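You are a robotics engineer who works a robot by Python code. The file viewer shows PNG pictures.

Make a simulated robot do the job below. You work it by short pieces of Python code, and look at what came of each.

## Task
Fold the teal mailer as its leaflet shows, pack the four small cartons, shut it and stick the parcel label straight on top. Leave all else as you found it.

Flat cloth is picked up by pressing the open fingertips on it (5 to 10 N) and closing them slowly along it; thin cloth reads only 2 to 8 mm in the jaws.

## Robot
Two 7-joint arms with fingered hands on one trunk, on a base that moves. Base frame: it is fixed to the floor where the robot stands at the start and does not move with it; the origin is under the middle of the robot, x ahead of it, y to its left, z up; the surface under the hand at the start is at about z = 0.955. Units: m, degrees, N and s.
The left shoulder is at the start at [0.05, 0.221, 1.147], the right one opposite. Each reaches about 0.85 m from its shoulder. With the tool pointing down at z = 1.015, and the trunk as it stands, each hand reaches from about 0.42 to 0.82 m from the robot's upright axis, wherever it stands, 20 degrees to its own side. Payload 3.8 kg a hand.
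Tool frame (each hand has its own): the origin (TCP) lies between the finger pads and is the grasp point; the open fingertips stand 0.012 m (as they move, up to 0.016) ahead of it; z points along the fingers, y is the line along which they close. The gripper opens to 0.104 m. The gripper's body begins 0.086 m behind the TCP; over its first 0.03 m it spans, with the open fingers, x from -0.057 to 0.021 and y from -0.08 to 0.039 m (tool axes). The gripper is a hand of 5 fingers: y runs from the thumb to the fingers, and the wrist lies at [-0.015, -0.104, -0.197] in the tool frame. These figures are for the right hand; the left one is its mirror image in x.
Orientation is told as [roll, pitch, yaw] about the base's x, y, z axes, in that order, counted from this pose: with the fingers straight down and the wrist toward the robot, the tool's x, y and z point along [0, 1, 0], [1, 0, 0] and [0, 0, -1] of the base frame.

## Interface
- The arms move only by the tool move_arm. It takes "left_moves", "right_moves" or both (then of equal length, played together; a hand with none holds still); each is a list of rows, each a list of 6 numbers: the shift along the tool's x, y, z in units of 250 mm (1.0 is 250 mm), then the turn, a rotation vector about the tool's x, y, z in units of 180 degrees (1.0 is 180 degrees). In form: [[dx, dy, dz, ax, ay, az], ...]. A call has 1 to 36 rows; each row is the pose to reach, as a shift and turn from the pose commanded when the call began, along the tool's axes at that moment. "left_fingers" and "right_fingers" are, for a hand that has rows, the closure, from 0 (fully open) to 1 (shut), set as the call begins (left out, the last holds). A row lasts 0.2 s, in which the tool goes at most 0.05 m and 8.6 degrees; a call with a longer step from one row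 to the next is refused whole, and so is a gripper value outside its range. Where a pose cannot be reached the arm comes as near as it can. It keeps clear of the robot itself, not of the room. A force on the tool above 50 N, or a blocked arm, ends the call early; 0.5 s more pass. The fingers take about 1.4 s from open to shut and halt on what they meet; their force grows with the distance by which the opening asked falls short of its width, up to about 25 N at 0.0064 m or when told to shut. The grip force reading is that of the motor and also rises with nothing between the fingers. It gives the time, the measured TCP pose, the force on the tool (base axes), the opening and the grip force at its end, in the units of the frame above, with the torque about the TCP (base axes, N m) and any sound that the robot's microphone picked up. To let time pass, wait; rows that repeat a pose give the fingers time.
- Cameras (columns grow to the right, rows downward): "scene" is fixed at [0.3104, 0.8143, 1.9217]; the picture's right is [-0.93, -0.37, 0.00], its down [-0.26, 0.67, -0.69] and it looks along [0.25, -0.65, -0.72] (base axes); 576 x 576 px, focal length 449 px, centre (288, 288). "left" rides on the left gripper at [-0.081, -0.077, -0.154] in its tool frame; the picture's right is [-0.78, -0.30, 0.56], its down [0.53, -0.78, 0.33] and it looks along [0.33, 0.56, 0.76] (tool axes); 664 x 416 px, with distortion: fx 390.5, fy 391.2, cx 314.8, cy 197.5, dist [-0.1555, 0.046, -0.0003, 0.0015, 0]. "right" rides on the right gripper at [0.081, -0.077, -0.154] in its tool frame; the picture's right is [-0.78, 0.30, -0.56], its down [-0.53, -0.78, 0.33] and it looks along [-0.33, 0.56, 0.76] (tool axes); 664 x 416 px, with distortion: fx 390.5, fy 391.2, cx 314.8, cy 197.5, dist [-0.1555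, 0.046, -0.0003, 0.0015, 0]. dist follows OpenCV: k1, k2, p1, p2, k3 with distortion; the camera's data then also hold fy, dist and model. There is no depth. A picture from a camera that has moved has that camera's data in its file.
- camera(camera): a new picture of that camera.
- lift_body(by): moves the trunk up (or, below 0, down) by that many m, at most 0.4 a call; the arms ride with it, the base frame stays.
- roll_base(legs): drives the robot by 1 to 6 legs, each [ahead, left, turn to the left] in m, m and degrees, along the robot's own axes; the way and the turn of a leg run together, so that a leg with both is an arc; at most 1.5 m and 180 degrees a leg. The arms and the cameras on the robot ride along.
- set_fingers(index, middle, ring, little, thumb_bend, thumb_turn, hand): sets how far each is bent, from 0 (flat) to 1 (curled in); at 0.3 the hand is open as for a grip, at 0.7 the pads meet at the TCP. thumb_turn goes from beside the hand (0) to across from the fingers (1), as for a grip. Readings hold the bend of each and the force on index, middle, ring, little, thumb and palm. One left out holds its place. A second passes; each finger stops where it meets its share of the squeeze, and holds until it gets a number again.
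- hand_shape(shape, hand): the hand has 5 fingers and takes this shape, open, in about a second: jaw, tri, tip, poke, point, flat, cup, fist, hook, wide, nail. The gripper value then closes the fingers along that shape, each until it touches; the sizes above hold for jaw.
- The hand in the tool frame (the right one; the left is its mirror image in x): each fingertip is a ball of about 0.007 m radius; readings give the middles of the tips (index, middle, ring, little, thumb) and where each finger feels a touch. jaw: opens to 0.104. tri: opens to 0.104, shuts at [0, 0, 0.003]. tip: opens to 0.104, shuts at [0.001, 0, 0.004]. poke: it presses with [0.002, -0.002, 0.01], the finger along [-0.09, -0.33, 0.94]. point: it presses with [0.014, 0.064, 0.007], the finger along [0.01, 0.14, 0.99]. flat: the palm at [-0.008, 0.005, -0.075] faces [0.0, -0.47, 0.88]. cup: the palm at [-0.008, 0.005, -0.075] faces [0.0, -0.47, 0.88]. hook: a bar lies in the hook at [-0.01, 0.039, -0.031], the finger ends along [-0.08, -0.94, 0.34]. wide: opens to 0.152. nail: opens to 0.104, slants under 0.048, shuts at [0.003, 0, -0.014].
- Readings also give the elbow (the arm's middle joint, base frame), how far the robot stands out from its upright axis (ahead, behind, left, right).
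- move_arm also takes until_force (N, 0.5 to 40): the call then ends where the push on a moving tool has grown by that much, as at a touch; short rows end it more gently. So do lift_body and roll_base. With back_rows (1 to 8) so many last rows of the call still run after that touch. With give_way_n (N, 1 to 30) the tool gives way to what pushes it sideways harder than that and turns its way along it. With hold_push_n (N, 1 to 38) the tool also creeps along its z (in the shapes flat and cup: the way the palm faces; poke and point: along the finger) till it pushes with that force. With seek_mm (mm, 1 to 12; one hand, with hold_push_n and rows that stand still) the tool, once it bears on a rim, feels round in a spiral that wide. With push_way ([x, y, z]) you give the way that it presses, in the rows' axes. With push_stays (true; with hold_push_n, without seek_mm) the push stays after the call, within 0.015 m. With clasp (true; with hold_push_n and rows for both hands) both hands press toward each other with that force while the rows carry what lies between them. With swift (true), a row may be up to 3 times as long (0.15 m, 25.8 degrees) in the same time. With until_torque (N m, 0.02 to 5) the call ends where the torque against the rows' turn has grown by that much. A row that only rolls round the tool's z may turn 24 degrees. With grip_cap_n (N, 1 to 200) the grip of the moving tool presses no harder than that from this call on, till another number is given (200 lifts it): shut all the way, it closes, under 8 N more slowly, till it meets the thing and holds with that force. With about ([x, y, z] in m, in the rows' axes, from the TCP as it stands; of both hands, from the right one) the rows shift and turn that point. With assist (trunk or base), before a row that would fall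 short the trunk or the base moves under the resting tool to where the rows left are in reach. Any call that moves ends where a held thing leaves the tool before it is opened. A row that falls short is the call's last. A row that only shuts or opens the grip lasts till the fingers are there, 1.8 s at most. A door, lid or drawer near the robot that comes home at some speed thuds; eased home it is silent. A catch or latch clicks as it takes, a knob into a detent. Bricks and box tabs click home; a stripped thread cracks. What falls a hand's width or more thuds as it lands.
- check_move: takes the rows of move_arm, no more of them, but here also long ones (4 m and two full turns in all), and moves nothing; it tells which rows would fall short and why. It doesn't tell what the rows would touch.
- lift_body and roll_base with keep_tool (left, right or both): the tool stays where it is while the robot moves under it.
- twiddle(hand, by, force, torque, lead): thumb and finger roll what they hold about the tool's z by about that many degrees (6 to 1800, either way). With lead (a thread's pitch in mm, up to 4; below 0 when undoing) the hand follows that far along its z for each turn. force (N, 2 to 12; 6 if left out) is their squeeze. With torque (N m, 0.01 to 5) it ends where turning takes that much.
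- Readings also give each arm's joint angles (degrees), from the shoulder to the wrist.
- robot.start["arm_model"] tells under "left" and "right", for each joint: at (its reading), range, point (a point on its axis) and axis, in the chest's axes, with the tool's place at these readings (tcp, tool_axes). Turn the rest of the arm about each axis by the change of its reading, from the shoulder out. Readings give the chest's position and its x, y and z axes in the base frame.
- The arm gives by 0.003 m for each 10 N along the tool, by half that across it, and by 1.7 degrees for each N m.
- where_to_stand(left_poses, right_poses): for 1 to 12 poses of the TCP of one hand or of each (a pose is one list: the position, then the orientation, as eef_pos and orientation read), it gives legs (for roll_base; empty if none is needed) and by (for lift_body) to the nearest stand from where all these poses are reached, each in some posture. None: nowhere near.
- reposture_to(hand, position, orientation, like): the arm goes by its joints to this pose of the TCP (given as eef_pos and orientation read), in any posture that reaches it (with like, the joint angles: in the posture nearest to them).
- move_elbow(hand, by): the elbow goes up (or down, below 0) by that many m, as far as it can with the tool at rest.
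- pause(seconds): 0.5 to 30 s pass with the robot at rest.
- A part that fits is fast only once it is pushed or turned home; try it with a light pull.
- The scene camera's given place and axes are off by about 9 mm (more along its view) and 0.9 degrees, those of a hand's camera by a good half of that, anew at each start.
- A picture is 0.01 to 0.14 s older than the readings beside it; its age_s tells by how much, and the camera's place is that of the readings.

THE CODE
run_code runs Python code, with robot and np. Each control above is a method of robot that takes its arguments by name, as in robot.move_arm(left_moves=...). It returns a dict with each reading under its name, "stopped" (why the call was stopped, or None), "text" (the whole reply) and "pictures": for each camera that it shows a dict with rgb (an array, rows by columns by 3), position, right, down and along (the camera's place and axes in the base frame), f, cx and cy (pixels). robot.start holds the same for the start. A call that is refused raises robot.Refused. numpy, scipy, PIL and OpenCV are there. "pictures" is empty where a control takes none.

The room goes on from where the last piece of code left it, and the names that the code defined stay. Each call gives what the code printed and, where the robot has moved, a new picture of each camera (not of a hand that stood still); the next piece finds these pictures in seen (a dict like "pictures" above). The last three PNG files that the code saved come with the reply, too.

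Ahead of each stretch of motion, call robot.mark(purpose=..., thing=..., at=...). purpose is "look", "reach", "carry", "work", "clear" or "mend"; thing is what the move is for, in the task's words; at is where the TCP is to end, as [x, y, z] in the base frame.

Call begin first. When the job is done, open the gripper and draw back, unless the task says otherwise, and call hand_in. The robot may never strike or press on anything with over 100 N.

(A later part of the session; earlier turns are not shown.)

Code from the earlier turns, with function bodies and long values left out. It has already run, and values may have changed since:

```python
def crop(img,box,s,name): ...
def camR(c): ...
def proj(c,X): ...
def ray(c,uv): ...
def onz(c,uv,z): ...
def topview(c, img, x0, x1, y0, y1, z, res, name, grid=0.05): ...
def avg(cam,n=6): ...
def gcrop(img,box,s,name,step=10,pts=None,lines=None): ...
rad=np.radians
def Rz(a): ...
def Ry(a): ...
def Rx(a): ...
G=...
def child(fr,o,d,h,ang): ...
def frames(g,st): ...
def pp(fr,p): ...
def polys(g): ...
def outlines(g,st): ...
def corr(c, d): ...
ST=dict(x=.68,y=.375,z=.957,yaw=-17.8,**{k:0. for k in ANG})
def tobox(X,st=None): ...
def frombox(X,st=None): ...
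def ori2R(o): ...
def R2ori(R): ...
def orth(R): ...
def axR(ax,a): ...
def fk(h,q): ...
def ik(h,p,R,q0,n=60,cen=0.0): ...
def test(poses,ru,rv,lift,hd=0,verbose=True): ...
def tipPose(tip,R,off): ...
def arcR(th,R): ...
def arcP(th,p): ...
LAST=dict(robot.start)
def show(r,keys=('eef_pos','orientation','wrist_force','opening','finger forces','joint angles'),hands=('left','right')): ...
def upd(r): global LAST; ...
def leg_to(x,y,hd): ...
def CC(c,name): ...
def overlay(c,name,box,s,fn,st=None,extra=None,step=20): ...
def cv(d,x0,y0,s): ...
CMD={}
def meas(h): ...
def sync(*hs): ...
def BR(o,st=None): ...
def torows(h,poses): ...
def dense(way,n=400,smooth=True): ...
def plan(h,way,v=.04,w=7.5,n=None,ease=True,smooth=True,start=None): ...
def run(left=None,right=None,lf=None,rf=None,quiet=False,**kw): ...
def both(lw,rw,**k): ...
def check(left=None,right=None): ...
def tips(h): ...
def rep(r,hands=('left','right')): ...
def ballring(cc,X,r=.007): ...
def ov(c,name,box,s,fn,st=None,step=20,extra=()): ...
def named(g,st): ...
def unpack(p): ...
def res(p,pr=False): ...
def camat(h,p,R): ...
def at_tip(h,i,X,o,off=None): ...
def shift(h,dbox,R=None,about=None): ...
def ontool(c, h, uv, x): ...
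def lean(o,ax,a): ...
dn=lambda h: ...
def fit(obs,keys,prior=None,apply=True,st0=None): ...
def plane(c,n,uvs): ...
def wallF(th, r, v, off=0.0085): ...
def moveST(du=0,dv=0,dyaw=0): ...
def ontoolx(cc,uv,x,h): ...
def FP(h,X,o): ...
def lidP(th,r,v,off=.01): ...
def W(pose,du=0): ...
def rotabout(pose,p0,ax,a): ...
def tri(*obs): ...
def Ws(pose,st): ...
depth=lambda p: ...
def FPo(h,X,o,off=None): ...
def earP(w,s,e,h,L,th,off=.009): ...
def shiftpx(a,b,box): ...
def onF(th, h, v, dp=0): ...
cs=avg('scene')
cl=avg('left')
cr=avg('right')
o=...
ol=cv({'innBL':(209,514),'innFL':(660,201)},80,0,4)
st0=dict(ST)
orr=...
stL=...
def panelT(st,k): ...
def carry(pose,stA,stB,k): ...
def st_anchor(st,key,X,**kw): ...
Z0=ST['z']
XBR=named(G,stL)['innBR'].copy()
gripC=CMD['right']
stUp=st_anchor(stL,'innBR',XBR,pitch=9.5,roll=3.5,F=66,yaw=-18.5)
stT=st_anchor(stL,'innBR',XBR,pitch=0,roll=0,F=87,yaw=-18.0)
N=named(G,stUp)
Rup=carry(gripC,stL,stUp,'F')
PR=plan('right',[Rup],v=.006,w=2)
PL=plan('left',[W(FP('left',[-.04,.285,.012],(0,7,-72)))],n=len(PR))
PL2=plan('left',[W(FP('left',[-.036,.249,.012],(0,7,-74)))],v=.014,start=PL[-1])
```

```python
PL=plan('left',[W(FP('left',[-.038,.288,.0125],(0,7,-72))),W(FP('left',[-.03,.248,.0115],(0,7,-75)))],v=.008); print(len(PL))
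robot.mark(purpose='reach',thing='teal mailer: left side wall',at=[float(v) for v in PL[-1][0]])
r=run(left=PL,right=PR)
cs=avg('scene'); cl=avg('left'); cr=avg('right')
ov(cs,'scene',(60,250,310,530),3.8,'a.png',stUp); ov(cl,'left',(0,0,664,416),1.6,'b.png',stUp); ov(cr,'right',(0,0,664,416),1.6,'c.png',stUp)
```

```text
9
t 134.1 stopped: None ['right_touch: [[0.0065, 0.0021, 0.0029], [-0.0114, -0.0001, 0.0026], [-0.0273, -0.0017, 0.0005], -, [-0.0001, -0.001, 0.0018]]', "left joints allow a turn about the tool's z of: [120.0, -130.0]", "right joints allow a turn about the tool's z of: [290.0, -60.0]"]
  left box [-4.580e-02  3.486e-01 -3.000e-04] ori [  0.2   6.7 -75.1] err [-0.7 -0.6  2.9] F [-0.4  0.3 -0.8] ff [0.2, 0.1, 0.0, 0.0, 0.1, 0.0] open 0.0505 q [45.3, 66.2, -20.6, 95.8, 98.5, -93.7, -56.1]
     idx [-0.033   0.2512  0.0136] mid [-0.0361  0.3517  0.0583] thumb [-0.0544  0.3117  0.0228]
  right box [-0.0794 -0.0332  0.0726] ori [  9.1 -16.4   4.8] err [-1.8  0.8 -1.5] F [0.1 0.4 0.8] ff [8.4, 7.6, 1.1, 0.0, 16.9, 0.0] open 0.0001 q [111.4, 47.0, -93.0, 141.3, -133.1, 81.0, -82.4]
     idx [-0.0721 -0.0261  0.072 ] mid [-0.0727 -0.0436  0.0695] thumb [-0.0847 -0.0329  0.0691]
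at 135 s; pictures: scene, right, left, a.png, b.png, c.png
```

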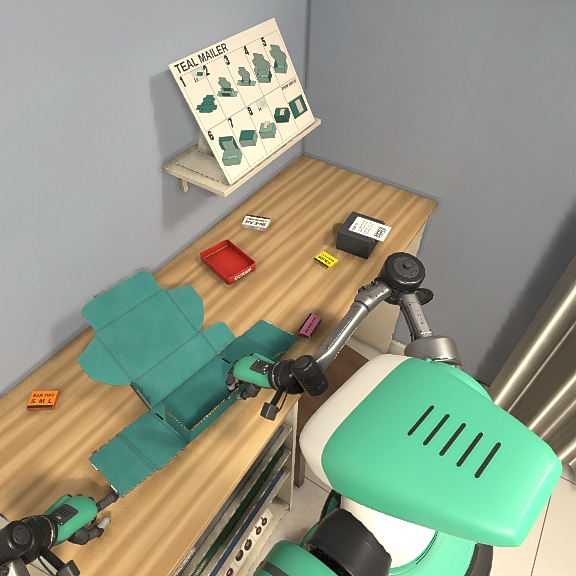

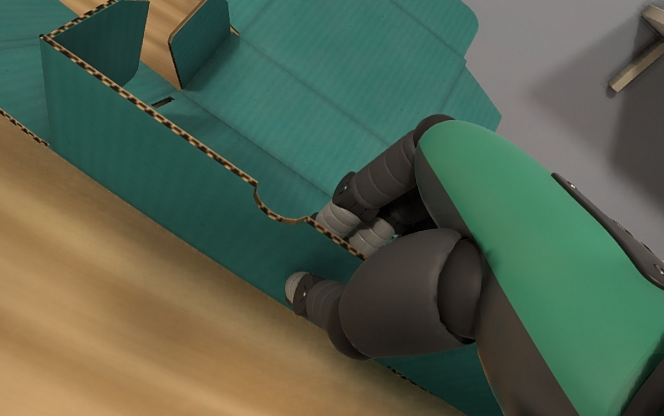

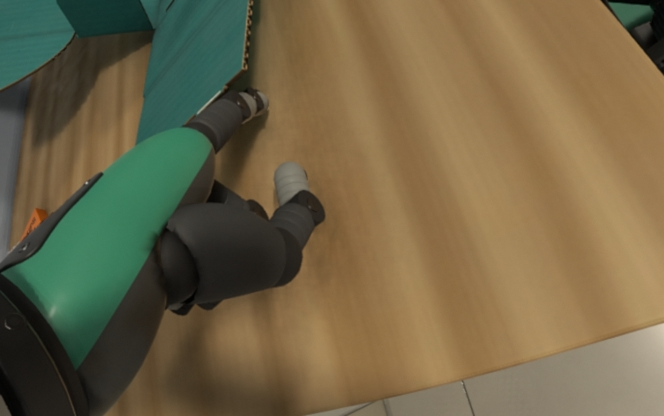

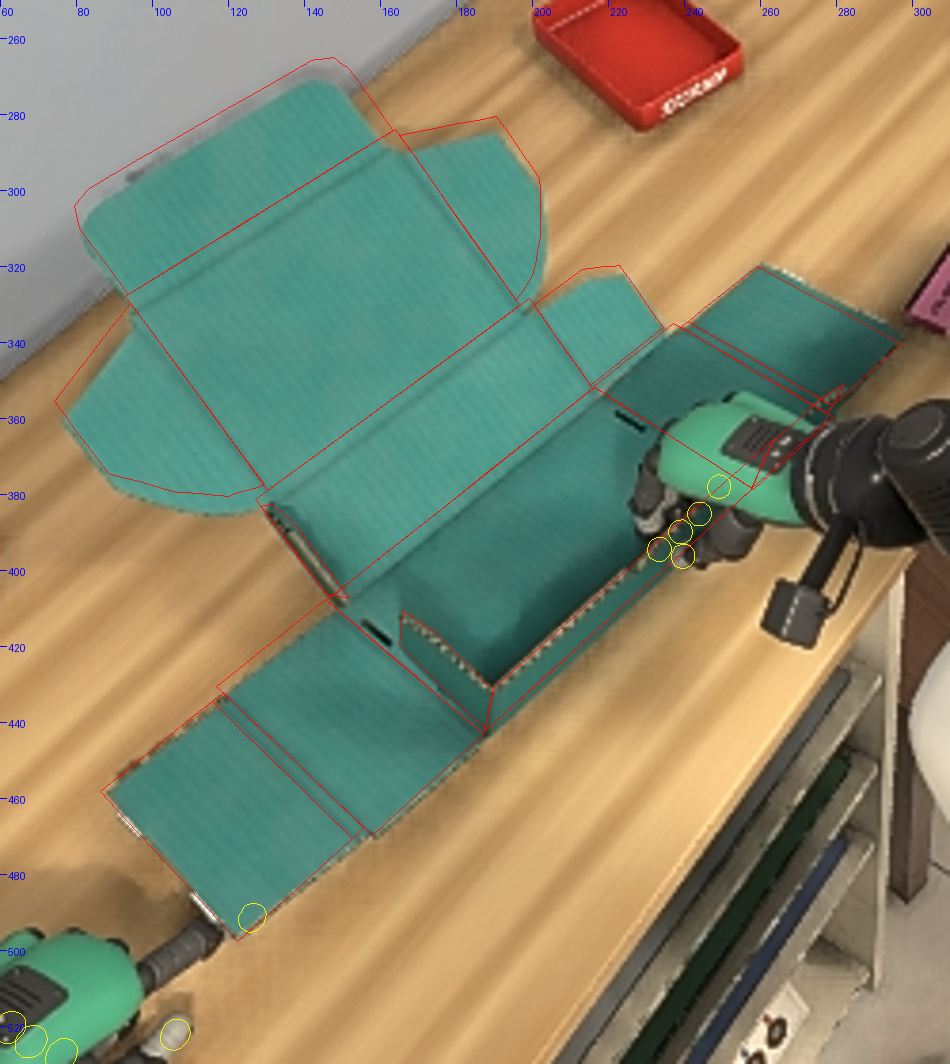

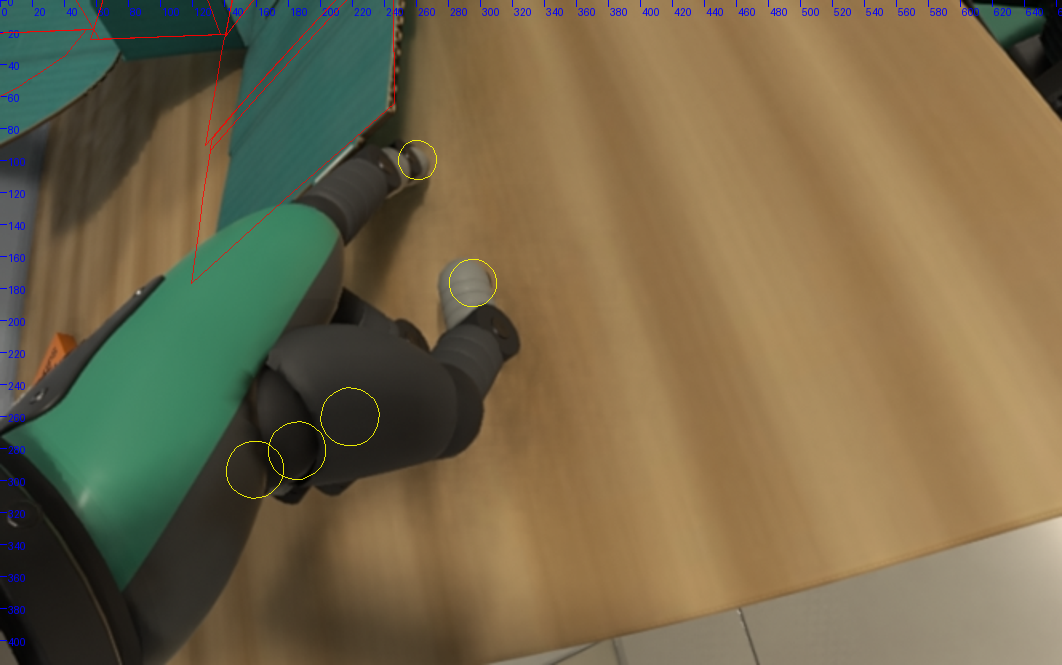

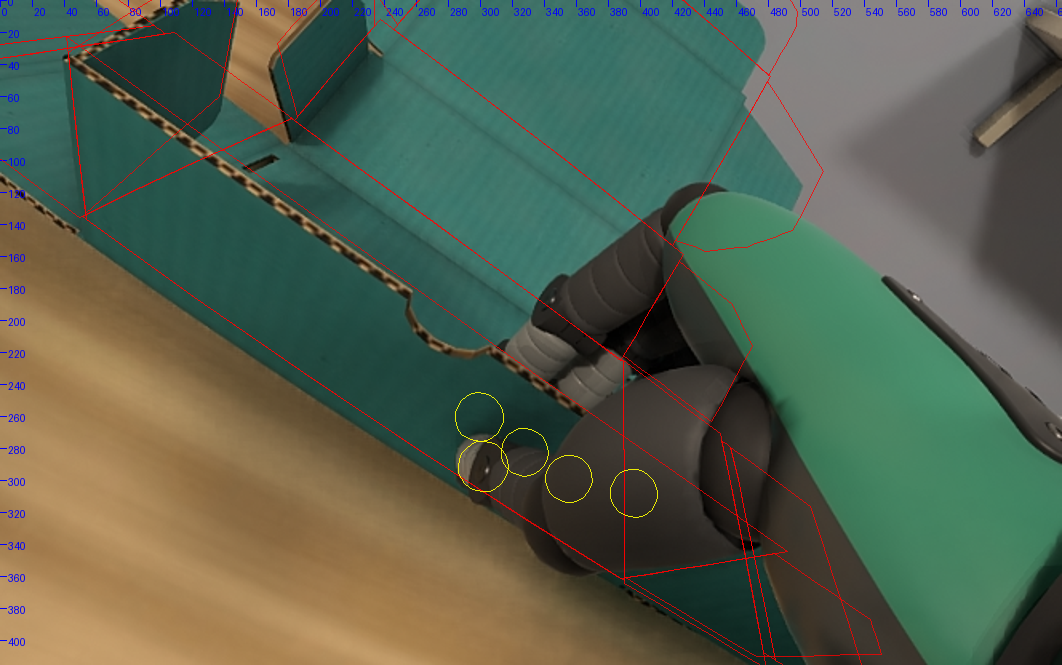

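```python
def polar(al,r,u=-.03,s=1): return [u,s*(G['b']+r*np.cos(rad(al))),r*np.sin(rad(al))]
Rdn=carry(gripC,stL,stT,'F'); Rdn=(Rdn[0]+[0,0,-.0025],Rdn[1]); print(tobox(Rdn[0]).round(4),R2ori(Rz(-ST['yaw'])@Rdn[1]).round(1))
pts=[([-.03,.236,.02],5,-76),([-.031,.228,.04],-3,-78),([-.032,.214,.072],-14,-81),(polar(50,.13,-.032),-23,-84),(polar(64,.133,-.032),-28,-86),(polar(76,.135,-.032),-30,-87)]
way=[W(FP('left',X,(0,p,y))) for X,p,y in pts]
PL1=plan('left',way[:2],n=5,ease=False); PL2=plan('left',way[2:],v=.022,w=6,start=PL1[-1],ease=False)
PL2=PL2[:-1]+plan('left',[PL2[-1]],n=2,start=PL2[-2],ease=False)
PR=plan('right',[Rdn],n=6); print(len(PL1),len(PL2))
t=check(left=PL1+PL2,right=PR)
if 'every row' in t:
    robot.mark(purpose='work',thing='teal mailer: left side wall',at=[float(v) for v in PL2[-1][0]])
    r=run(left=PL1+PL2,right=PR)
```

```text
[-0.0764 -0.0327  0.0354] [ 7.  -4.4  6.5]
5 8
check: every row is in reach
left fingertips at the last pose, as now bent (base frame): [[0.688, 0.527, 1.088], [0.737, 0.624, 1.066], [0.752, 0.625, 1.068], [0.765, 0.624, 1.072], [0.697, 0.584, 1.058]]
right fingertips at the last pose, as now bent (base frame): [[0.599, 0.377, 0.99], [0.593, 0.361, 0.988], [0.589, 0.346, 0.989], [0.585, 0.33, 0.999], [0.585, 0.376, 0.99]]
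t 138.0 stopped: None ['left_touch: [[-0.0137, 0.1054, -0.0271], -, -, -, -]', 'right_touch: [[0.0065, 0.0025, 0.0036], [-0.0122, -0.0013, 0.0027], [-0.0251, -0.0031, 0.0007], -, [0.0002, -0.0025, 0.002]]', "left joints allow a turn about the tool's z of: [110.0, -230.0]", "right joints allow a turn about the tool's z of: [290.0, -50.0]"]
  left box [-0.0234  0.2153  0.0622] ori [  0.2 -30.3 -87.2] err [ 0.8 -0.2  4.2] F [-0.3  1.  -0.3] ff [0.7, 0.1, 0.0, 0.0, 0.1, 0.1] open 0.0524 q [44.9, 49.4, -13.8, 90.4, 119.1, -89.5, -61.4]
     idx [-0.0283  0.1438  0.1345] mid [-0.015   0.2514  0.1087] thumb [-0.0406  0.2016  0.1008]
  right box [-0.0777 -0.03    0.0384] ori [ 6.9 -4.9  6.8] err [-1.3  2.7  3. ] F [-0.1  1.4  5.3] ff [11.0, 7.1, 1.4, 0.0, 18.3, 0.1] open 0.0005 q [108.9, 44.6, -93.4, 134.1, -123.3, 78.2, -89.3]
     idx [-0.0726 -0.0224  0.0371] mid [-0.0736 -0.0417  0.0346] thumb [-0.0845 -0.0305  0.0343]
at 138 s; pictures: scene, right, left
```

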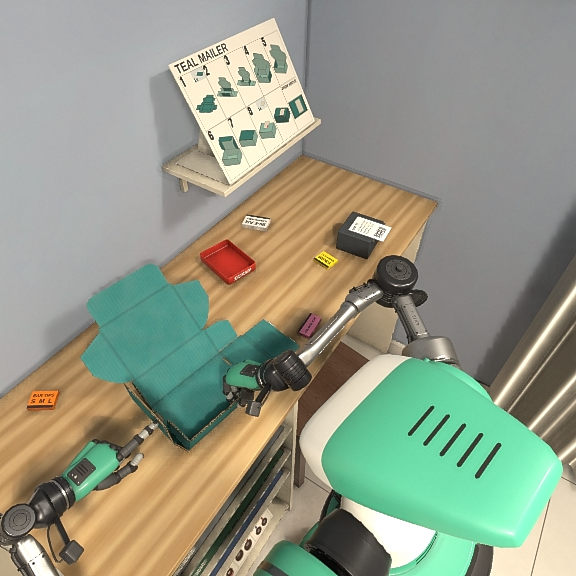

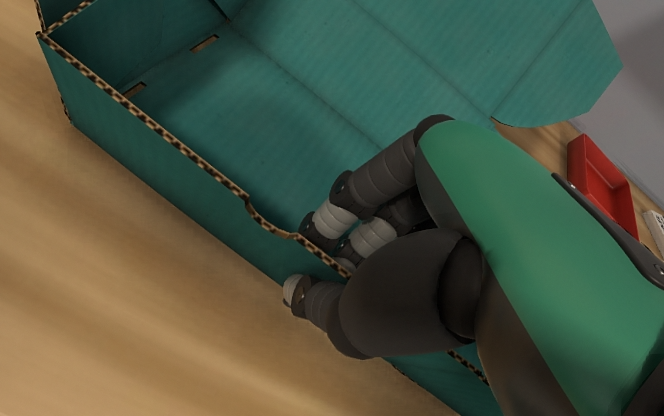

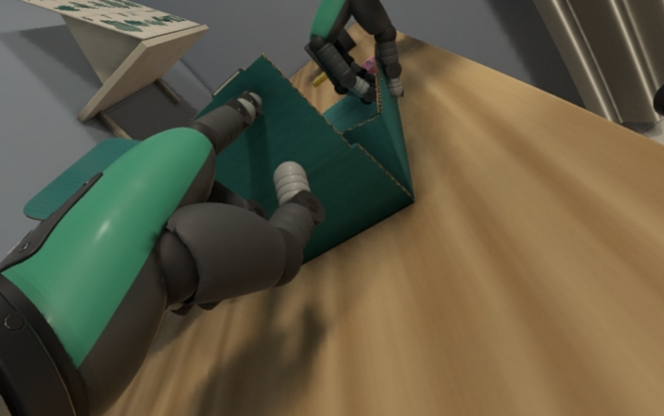

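```python
cs=avg('scene'); cl=avg('left'); cr=avg('right')
ST.update(oL=79,F=80)
ov(cs,'scene',(100,300,310,470),4.8,'a.png'); ov(cl,'left',(150,0,500,300),3,'b.png'); ov(cr,'right',(0,0,500,330),2,'c.png')
```

```text
at 138 s; pictures: a.png, b.png, c.png
```

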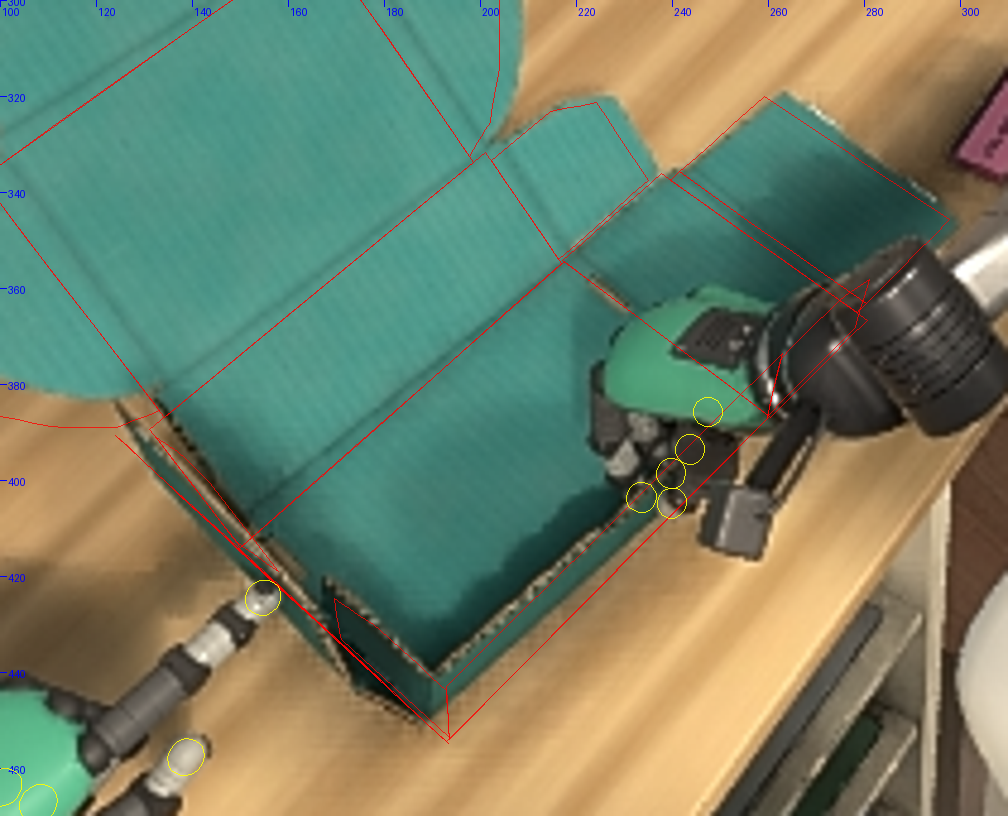

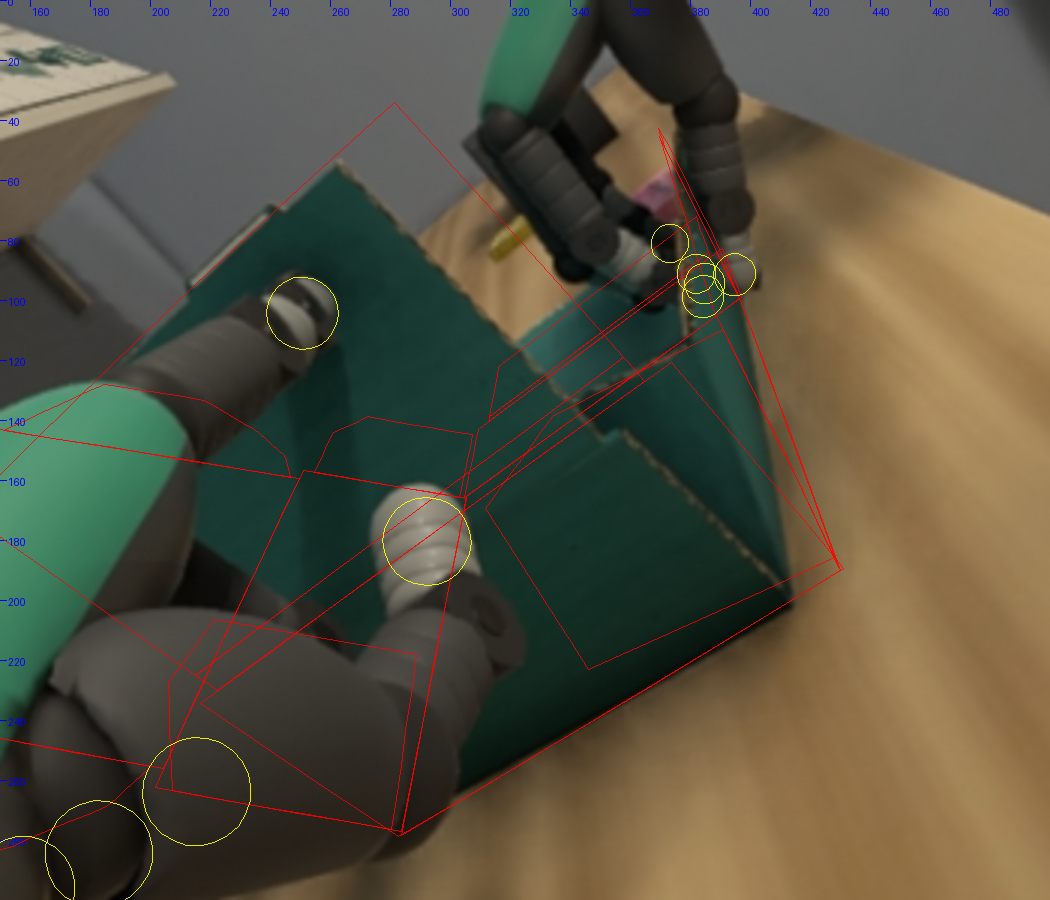

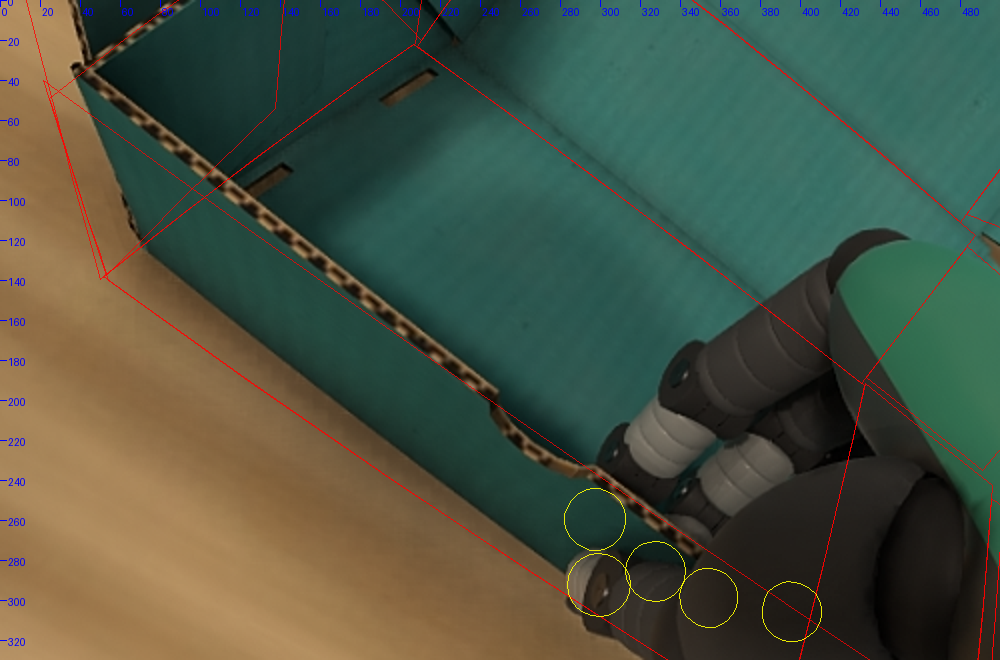

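```python
o=cv({'innBR':(785,91),'topFL':(433,679),'e1FL':(327,579),'baseFL':(430,716),'lid0L':(163,387),'outBR':(676,168)},100,300,4.8)
ol=cv({'innFL':(340,160),'outFL':(623,431),'baseFL':(792,598)},150,0,3)
orr=cv({'topFL':(75,68),'nL':(496,393),'nR':(594,469),'slotBL':(408,88),'baseFL':(143,250),'baseBL':(452,45)},0,0,2)
fit([('scene',cs,o),('left',cl,ol),('right',cr,orr)],['x','y','z','yaw','pitch','roll','F','B','eFL','oL','sL'],apply=False)
fit([('scene',cs,o),('left',cl,ol),('right',cr,orr)],['x','y','yaw','F','B','eFL','oL','sL'])
ov(cs,'scene',(100,300,310,470),4.8,'a.png'); ov(cl,'left',(150,0,500,300),3,'b.png'); ov(cr,'right',(0,0,500,330),2,'c.png'); rep(LAST)
```

```text
fit rms 0.56 {'x': '0.6795+-0.0006', 'y': '0.3736+-0.0004', 'z': '0.9577+-0.0007', 'yaw': '-21.3+-0.2', 'pitch': '0.2+-0.4', 'roll': '-0.7+-0.3', 'F': '75.0+-0.8', 'B': '43.1+-5.5', 'eFL': '88.1+-1.1', 'oL': '72.6+-1.7', 'sL': '16.2+-4.8'}
fit rms 0.71 {'x': '0.6797+-0.0006', 'y': '0.3740+-0.0003', 'yaw': '-21.3+-0.2', 'F': '75.3+-0.5', 'B': '43.8+-5.0', 'eFL': '87.7+-1.0', 'oL': '71.2+-1.3', 'sL': '16.3+-3.8'}
t 138.0 stopped: None ['left_touch: [[-0.0137, 0.1054, -0.0271], -, -, -, -]', 'right_touch: [[0.0065, 0.0025, 0.0036], [-0.0122, -0.0013, 0.0027], [-0.0251, -0.0031, 0.0007], -, [0.0002, -0.0025, 0.002]]', "left joints allow a turn about the tool's z of: [110.0, -230.0]", "right joints allow a turn about the tool's z of: [290.0, -50.0]"]
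  left box [-0.0433  0.2173  0.0622] ori [  0.2 -30.3 -83.9] err [ 0.8 -0.2  4.2] F [-0.4  0.9 -0.3] ff [0.7, 0.1, 0.0, 0.0, 0.1, 0.1] open 0.0524 q [44.9, 49.4, -13.8, 90.4, 119.1, -89.5, -61.4]
     idx [-0.0441  0.1456  0.1345] mid [-0.0369  0.2538  0.1087] thumb [-0.0596  0.2027  0.1008]
  right box [-0.0835 -0.0307  0.0384] ori [ 6.9 -4.9 10.1] err [-1.4  2.6  3. ] F [-0.2  1.4  5.3] ff [11.0, 7.1, 1.4, 0.0, 18.3, 0.1] open 0.0005 q [108.9, 44.6, -93.4, 134.1, -123.3, 78.2, -89.3]
     idx [-0.0789 -0.0228  0.0371] mid [-0.0788 -0.0422  0.0346] thumb [-0.0904 -0.0316  0.0343]
at 138 s; pictures: a.png, b.png, c.png
```

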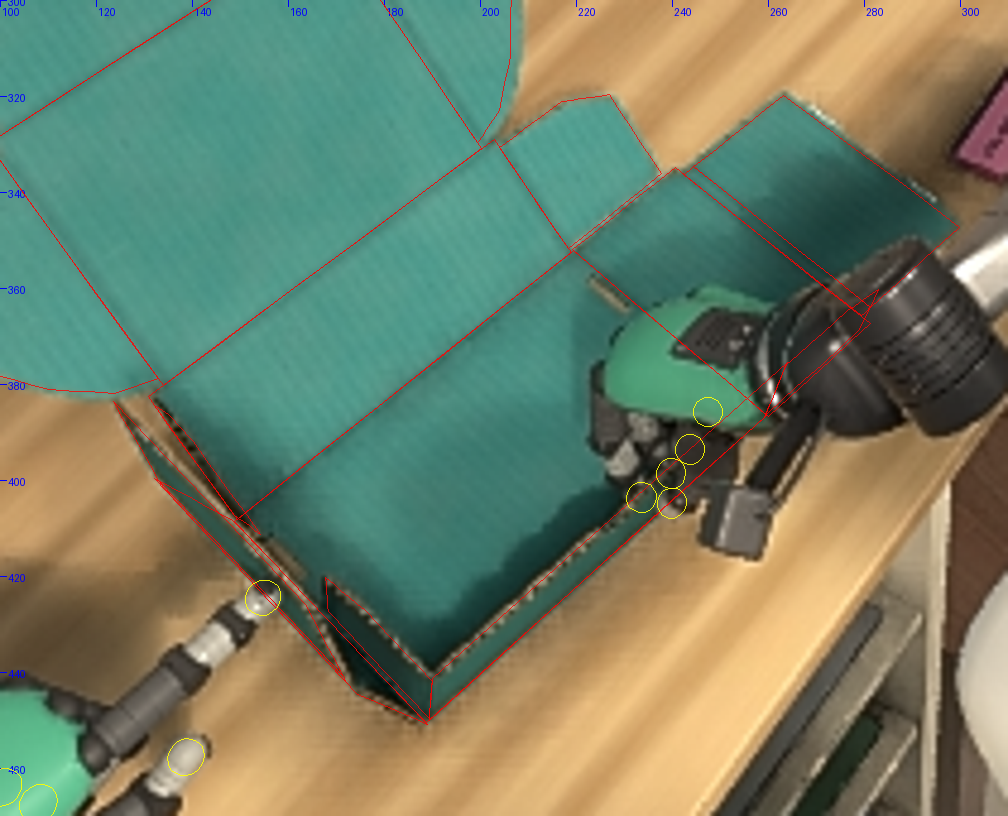

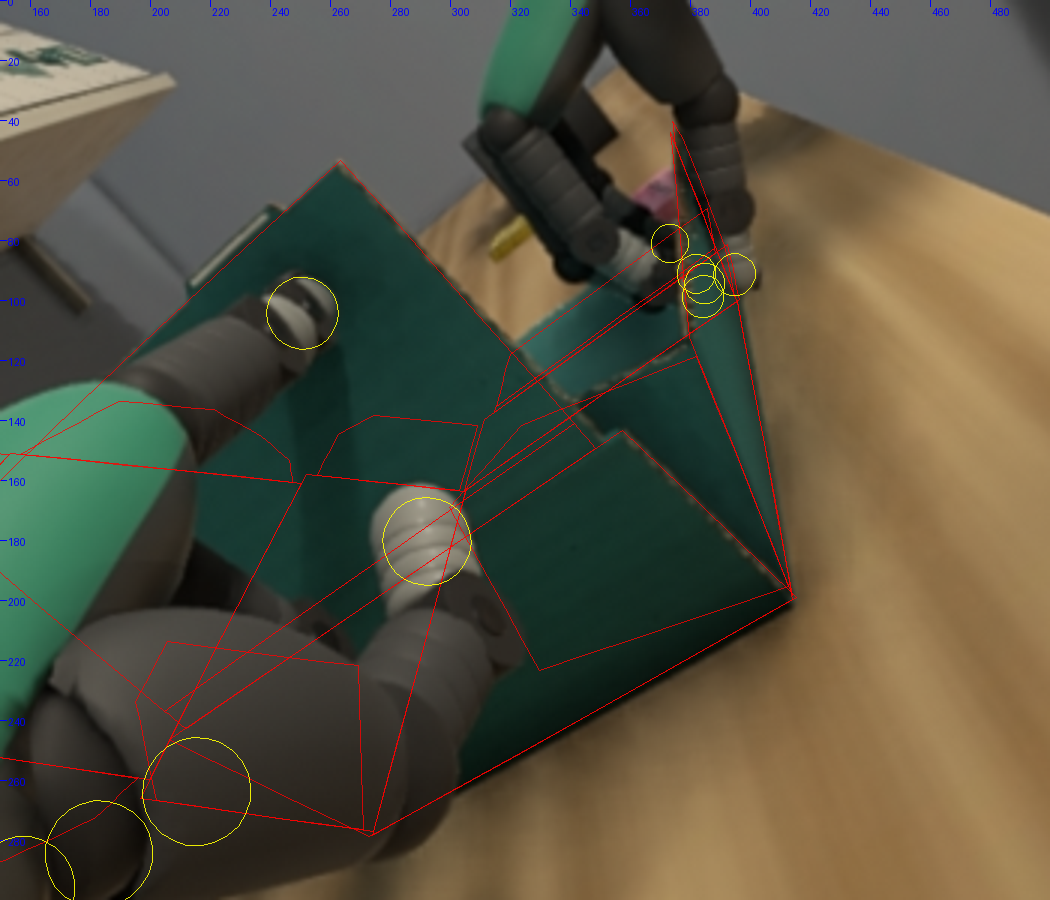

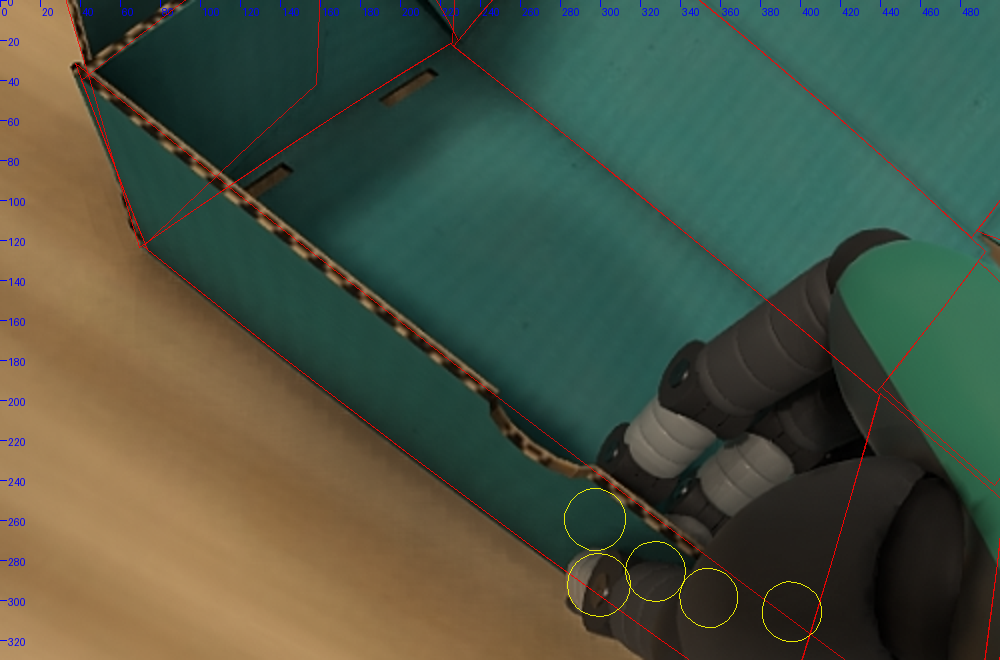

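```python
o=cv({'d1L':(0,0)},0,0,1)
robot.mark(purpose='work',thing='teal mailer: left inner wall',at=[float(v) for v in frombox([-.02,.11,.1])])
r=upd(robot.hand_shape(shape='jaw',hand='left')); rep(r,['left'])
print(LAST['left_fingertips'])
sync('left')
```

```text
t 138.9 stopped: None ['left_touch: [[-0.0103, 0.0665, 0.007], -, -, -, -]', 'right_touch: [[0.0066, 0.0019, 0.0043], [-0.0094, -0.0007, 0.0054], [-0.0263, -0.0045, 0.0014], -, [-0.0004, -0.0031, 0.0022]]']
  left box [-0.0435  0.2172  0.0621] ori [  0.2 -30.3 -83.9] err [ 0.6 -0.3  4.1] F [-0.1  0.4 -0.2] ff [0.7, 0.0, 0.0, 0.1, 0.0, 0.0] open 0.0962 q [44.8, 49.5, -13.8, 90.5, 119.1, -89.5, -61.4]
     idx [-0.0433  0.1643  0.0898] mid [-0.0274  0.1726  0.0833] thumb [-0.05    0.2653  0.0308]
[[-0.0054, 0.0594, 0.0026], [0.0113, 0.0504, 0.005], [0.0278, 0.054, 0.0025], [0.0429, 0.046, -0.0142], [-0.0014, -0.0577, 0.0026]]
at 139 s; pictures: scene, left
```

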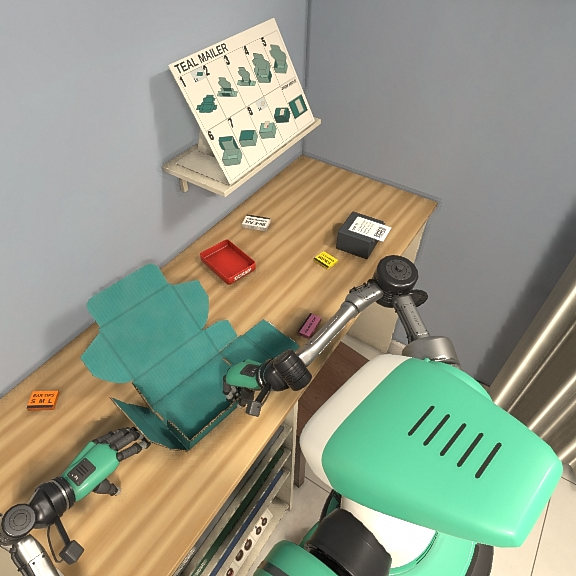

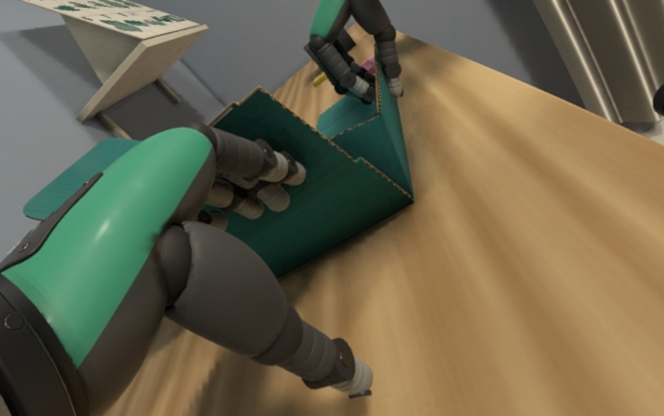

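```python
def jawtip(h,f,i=1):
    sx=1 if h=='right' else -1
    return np.array([[0.006*sx,0.059-.052*f,0.004],[-0.011*sx,0.059-.052*f,0.005],0,0,[0,-.06+.052*f,.003]][i])
def JP(h,X,o,f,i=1): R=ori2R(o); return (np.array(X)-R@jawtip(h,f,i),R)
def innP(phi,d,u,s=1,off=.008):
    p=rad(phi); return np.array([u,s*(G['b']-.006*np.sin(p/2)-d*np.sin(p)+off*np.cos(p)),G['ho']+.006*np.cos(p/2)+d*np.cos(p)+off*np.sin(p)])
u_ax=Rz(ST['yaw'])@np.array([1.,0,0]); v_ax=Rz(ST['yaw'])@np.array([0,1.,0])
Rn=rotabout(CMD['right'],frombox([-G['a'],0,0]),v_ax,15)
print(R2ori(Rz(-ST['yaw'])@Rn[1]),tobox(Rn[0]))
```

```text
[ 9.57851788 10.41799228  9.89797145] [-0.07267933 -0.0333096   0.03624184]
at 139 s; pictures: none, as the robot has not moved
```

```python
f=.25
pts=[([-.016,.14,.118],-30,-88),(innP(10,.052,-.012),-30,-90),(innP(30,.050,-.012),-28,-90),(innP(48,.046,-.012),-25,-90)]
PL=plan('left',[W(JP('left',X,(0,p,y),f)) for X,p,y in pts],v=.012,w=5); print(len(PL),[np.round(p[0],3) for p in pts])
PR=plan('right',[(Rn[0]+[0,0,-.001],Rn[1])],n=4)
t=check(left=PL,right=PR)
if 'every row' in t:
    robot.mark(purpose='work',thing='teal mailer: left inner wall',at=[float(v) for v in PL[-1][0]])
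    r=run(left=PL,right=PR,lf=f); print(LAST['left_fingertips'])
```

```text
12 [array([-0.016,  0.14 ,  0.118]), array([-0.012,  0.108,  0.135]), array([-0.012,  0.09 ,  0.129]), array([-0.012,  0.079,  0.119])]
check: every row is in reach
left fingertips at the last pose, as now bent (base frame): [[0.679, 0.451, 1.08], [0.694, 0.44, 1.081], [0.709, 0.437, 1.085], [0.727, 0.44, 1.101], [0.722, 0.546, 1.034]]
right fingertips at the last pose, as now bent (base frame): [[0.606, 0.376, 0.989], [0.601, 0.361, 0.987], [0.595, 0.344, 0.987], [0.595, 0.326, 0.996], [0.593, 0.374, 0.991]]
t 143.9 stopped: None ['left_touch: [[-0.0099, 0.0499, 0.0114], [0.007, 0.0465, 0.0123], -, -, -]', 'right_touch: [[0.0069, 0.0003, 0.0044], [-0.0086, 0.0001, 0.0058], [-0.0268, -0.0047, 0.0015], -, [-0.0003, -0.003, 0.0015]]', "left joints allow a turn about the tool's z of: [110.0, -240.0]", "right joints allow a turn about the tool's z of: [310.0, -50.0]"]
  left box [-0.0234  0.1224  0.1033] ori [  0.  -25.  -89.9] err [-0.4 -0.1 -0.4] F [0.8 1.5 1.7] ff [1.1, 1.6, 0.0, 0.0, 0.1, 0.1] open 0.0771 q [61.5, 38.6, -26.6, 89.6, 111.8, -90.0, -51.5]
     idx [-0.0287  0.0788  0.1186] mid [-0.012   0.0788  0.119 ] thumb [-0.0236  0.1638  0.0803]
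  right box [-0.0732 -0.0314  0.0396] ori [ 9.5  9.7 10.1] err [-0.5  1.9  4.4] F [0.7 2.  7.3] ff [10.2, 7.8, 1.6, 0.0, 18.4, 0.1] open 0.0007 q [108.4, 43.1, -90.8, 122.1, -104.7, 76.2, -100.0]
     idx [-0.069  -0.0235  0.0372] mid [-0.0686 -0.0397  0.0347] thumb [-0.0813 -0.0313  0.0389]
[[-0.0054, 0.046, 0.0046], [0.0113, 0.0462, 0.0042], [0.0271, 0.047, -0.0003], [0.0429, 0.046, -0.0142], [-0.0002, -0.0472, 0.0034]]
at 144 s; pictures: scene, right, left
```

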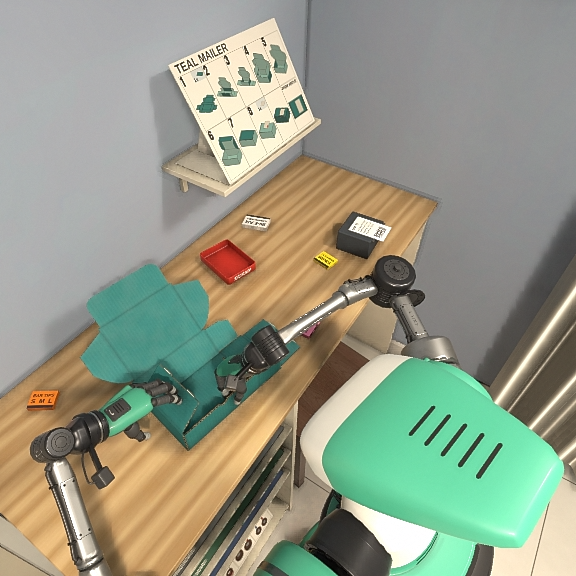

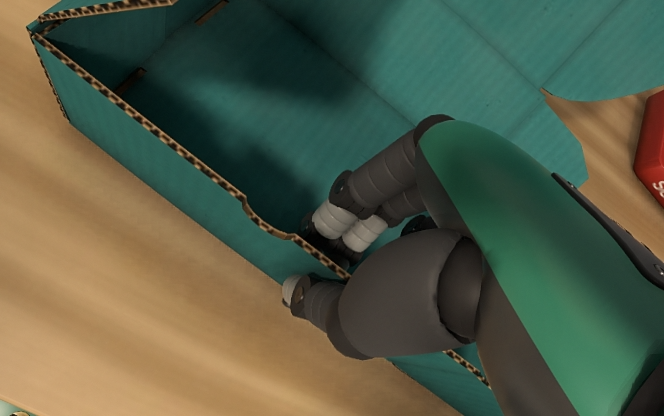

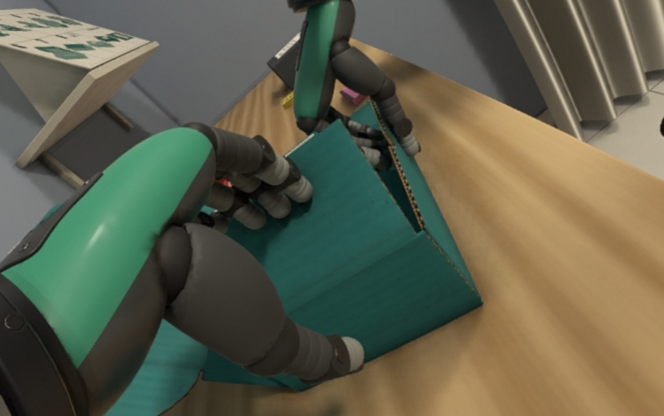

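```python
cs=avg('scene'); cl=avg('left'); cr=avg('right')
ST.update(oL=90,F=88,sL=24,iL=24)
gcrop(cs['rgb'],(110,340,230,460),8,'a.png',10); ov(cl,'left',(150,60,520,416),2.8,'b.png'); ov(cr,'right',(0,0,330,240),3,'c.png')
```

```text
at 144 s; pictures: a.png, b.png, c.png
```

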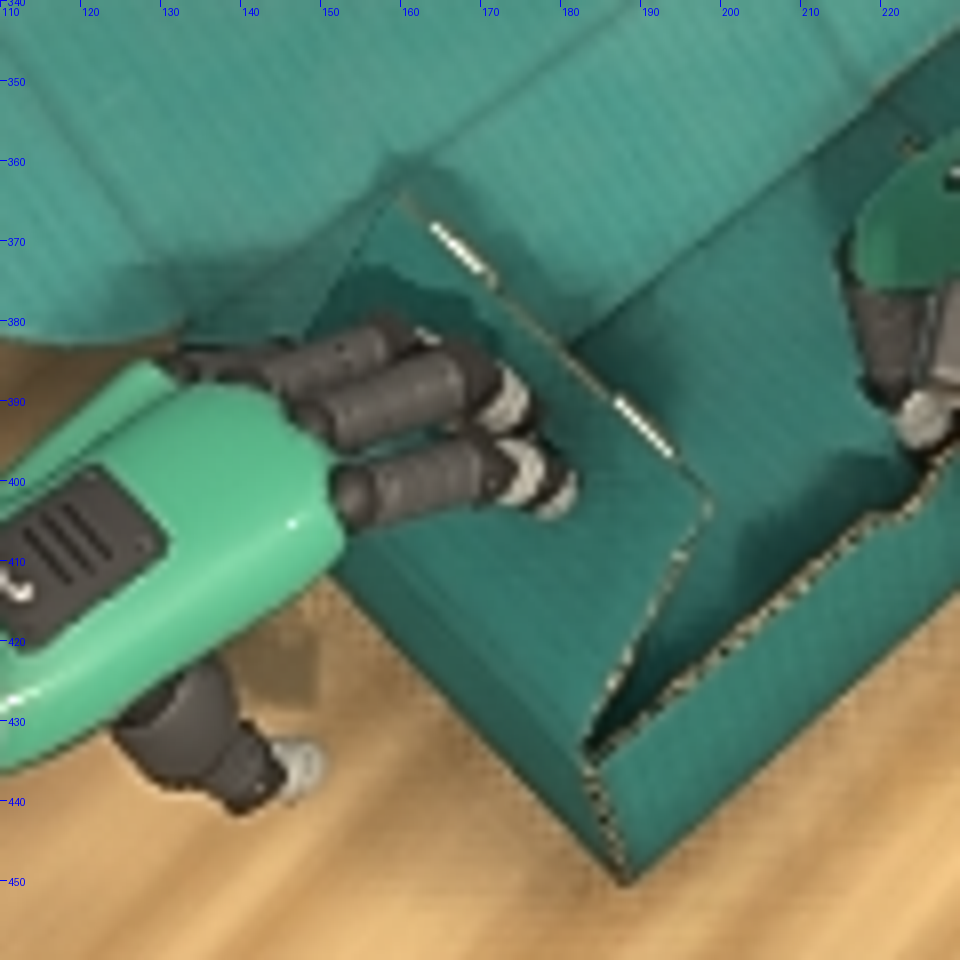

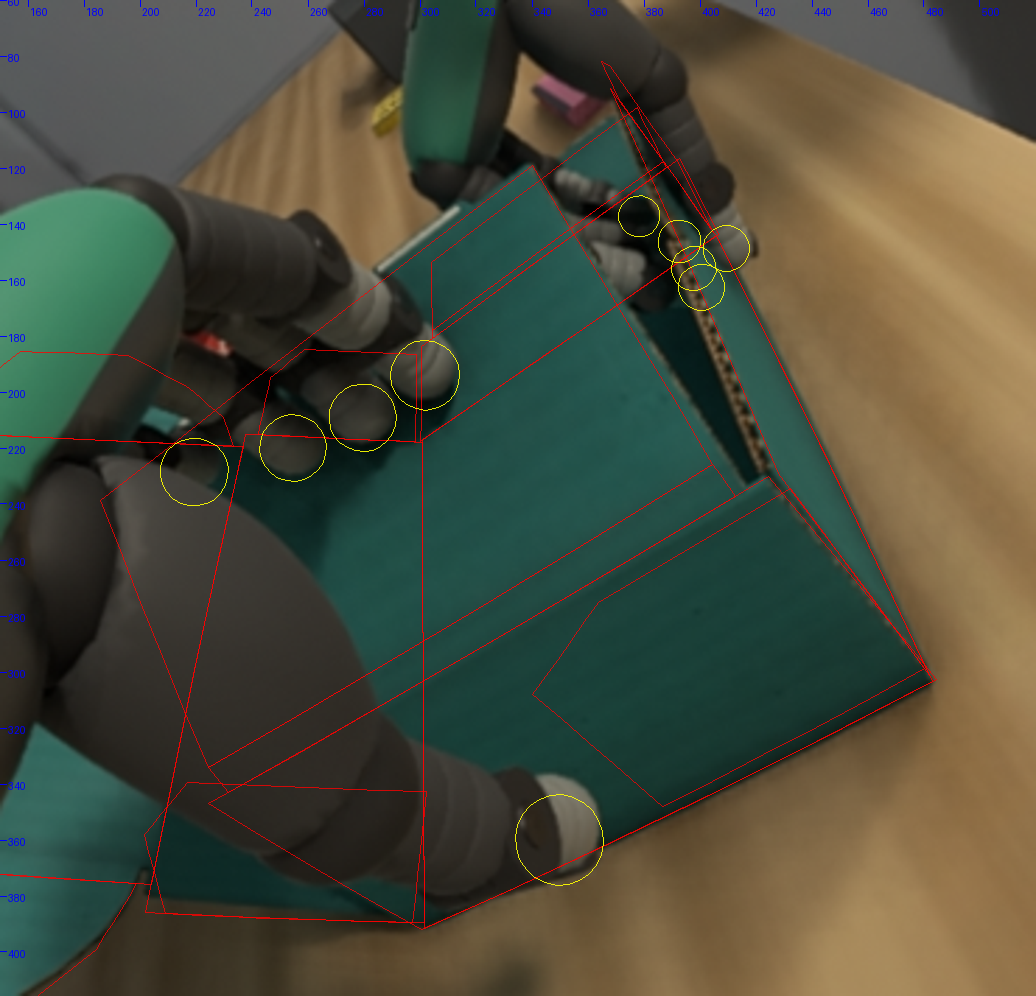

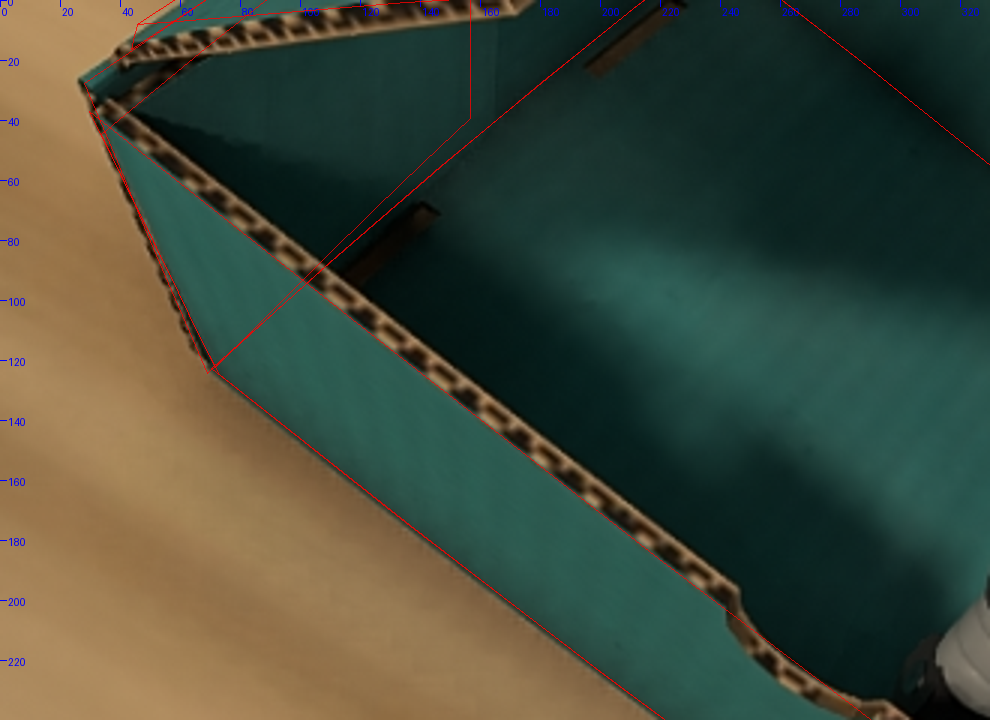

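```python
gcrop(cs['rgb'],(70,250,230,400),6,'a.png',10)
def plateT(th,r,v,st=None):
    t=rad(th); return np.array([G['a']+r*np.cos(t),v,r*np.sin(t)])
def sidepinch(th,r,v,tilt,s=-1):
    # tool y = outer normal of the plate, tool z toward the middle, tipped down the plate by tilt
    t=rad(th); y=np.array([np.sin(t),0,-np.cos(t)]); up=np.array([np.cos(t),0,np.sin(t)])
    z=-s*np.array([0,1.,0])*np.cos(rad(tilt))-up*np.sin(rad(tilt)); x=np.cross(y,z)
    return (plateT(th,r,v),np.stack([x,y,z],1))
def chest():
    return np.array(LAST['chest position']) if 'chest position' in LAST else None
print([k for k in LAST if 'chest' in k or 'robot' in k]); print([LAST[k] for k in LAST if 'chest' in k])
```

```text
['robot x, y, heading', 'chest position', 'chest axes']
[[0.2028, 0.5237, 1.1537], [[0.9465, -0.2915, -0.1386], [0.2943, 0.9557, -0.0004], [0.1326, -0.0404, 0.9903]]]
at 144 s; pictures: a.png
```

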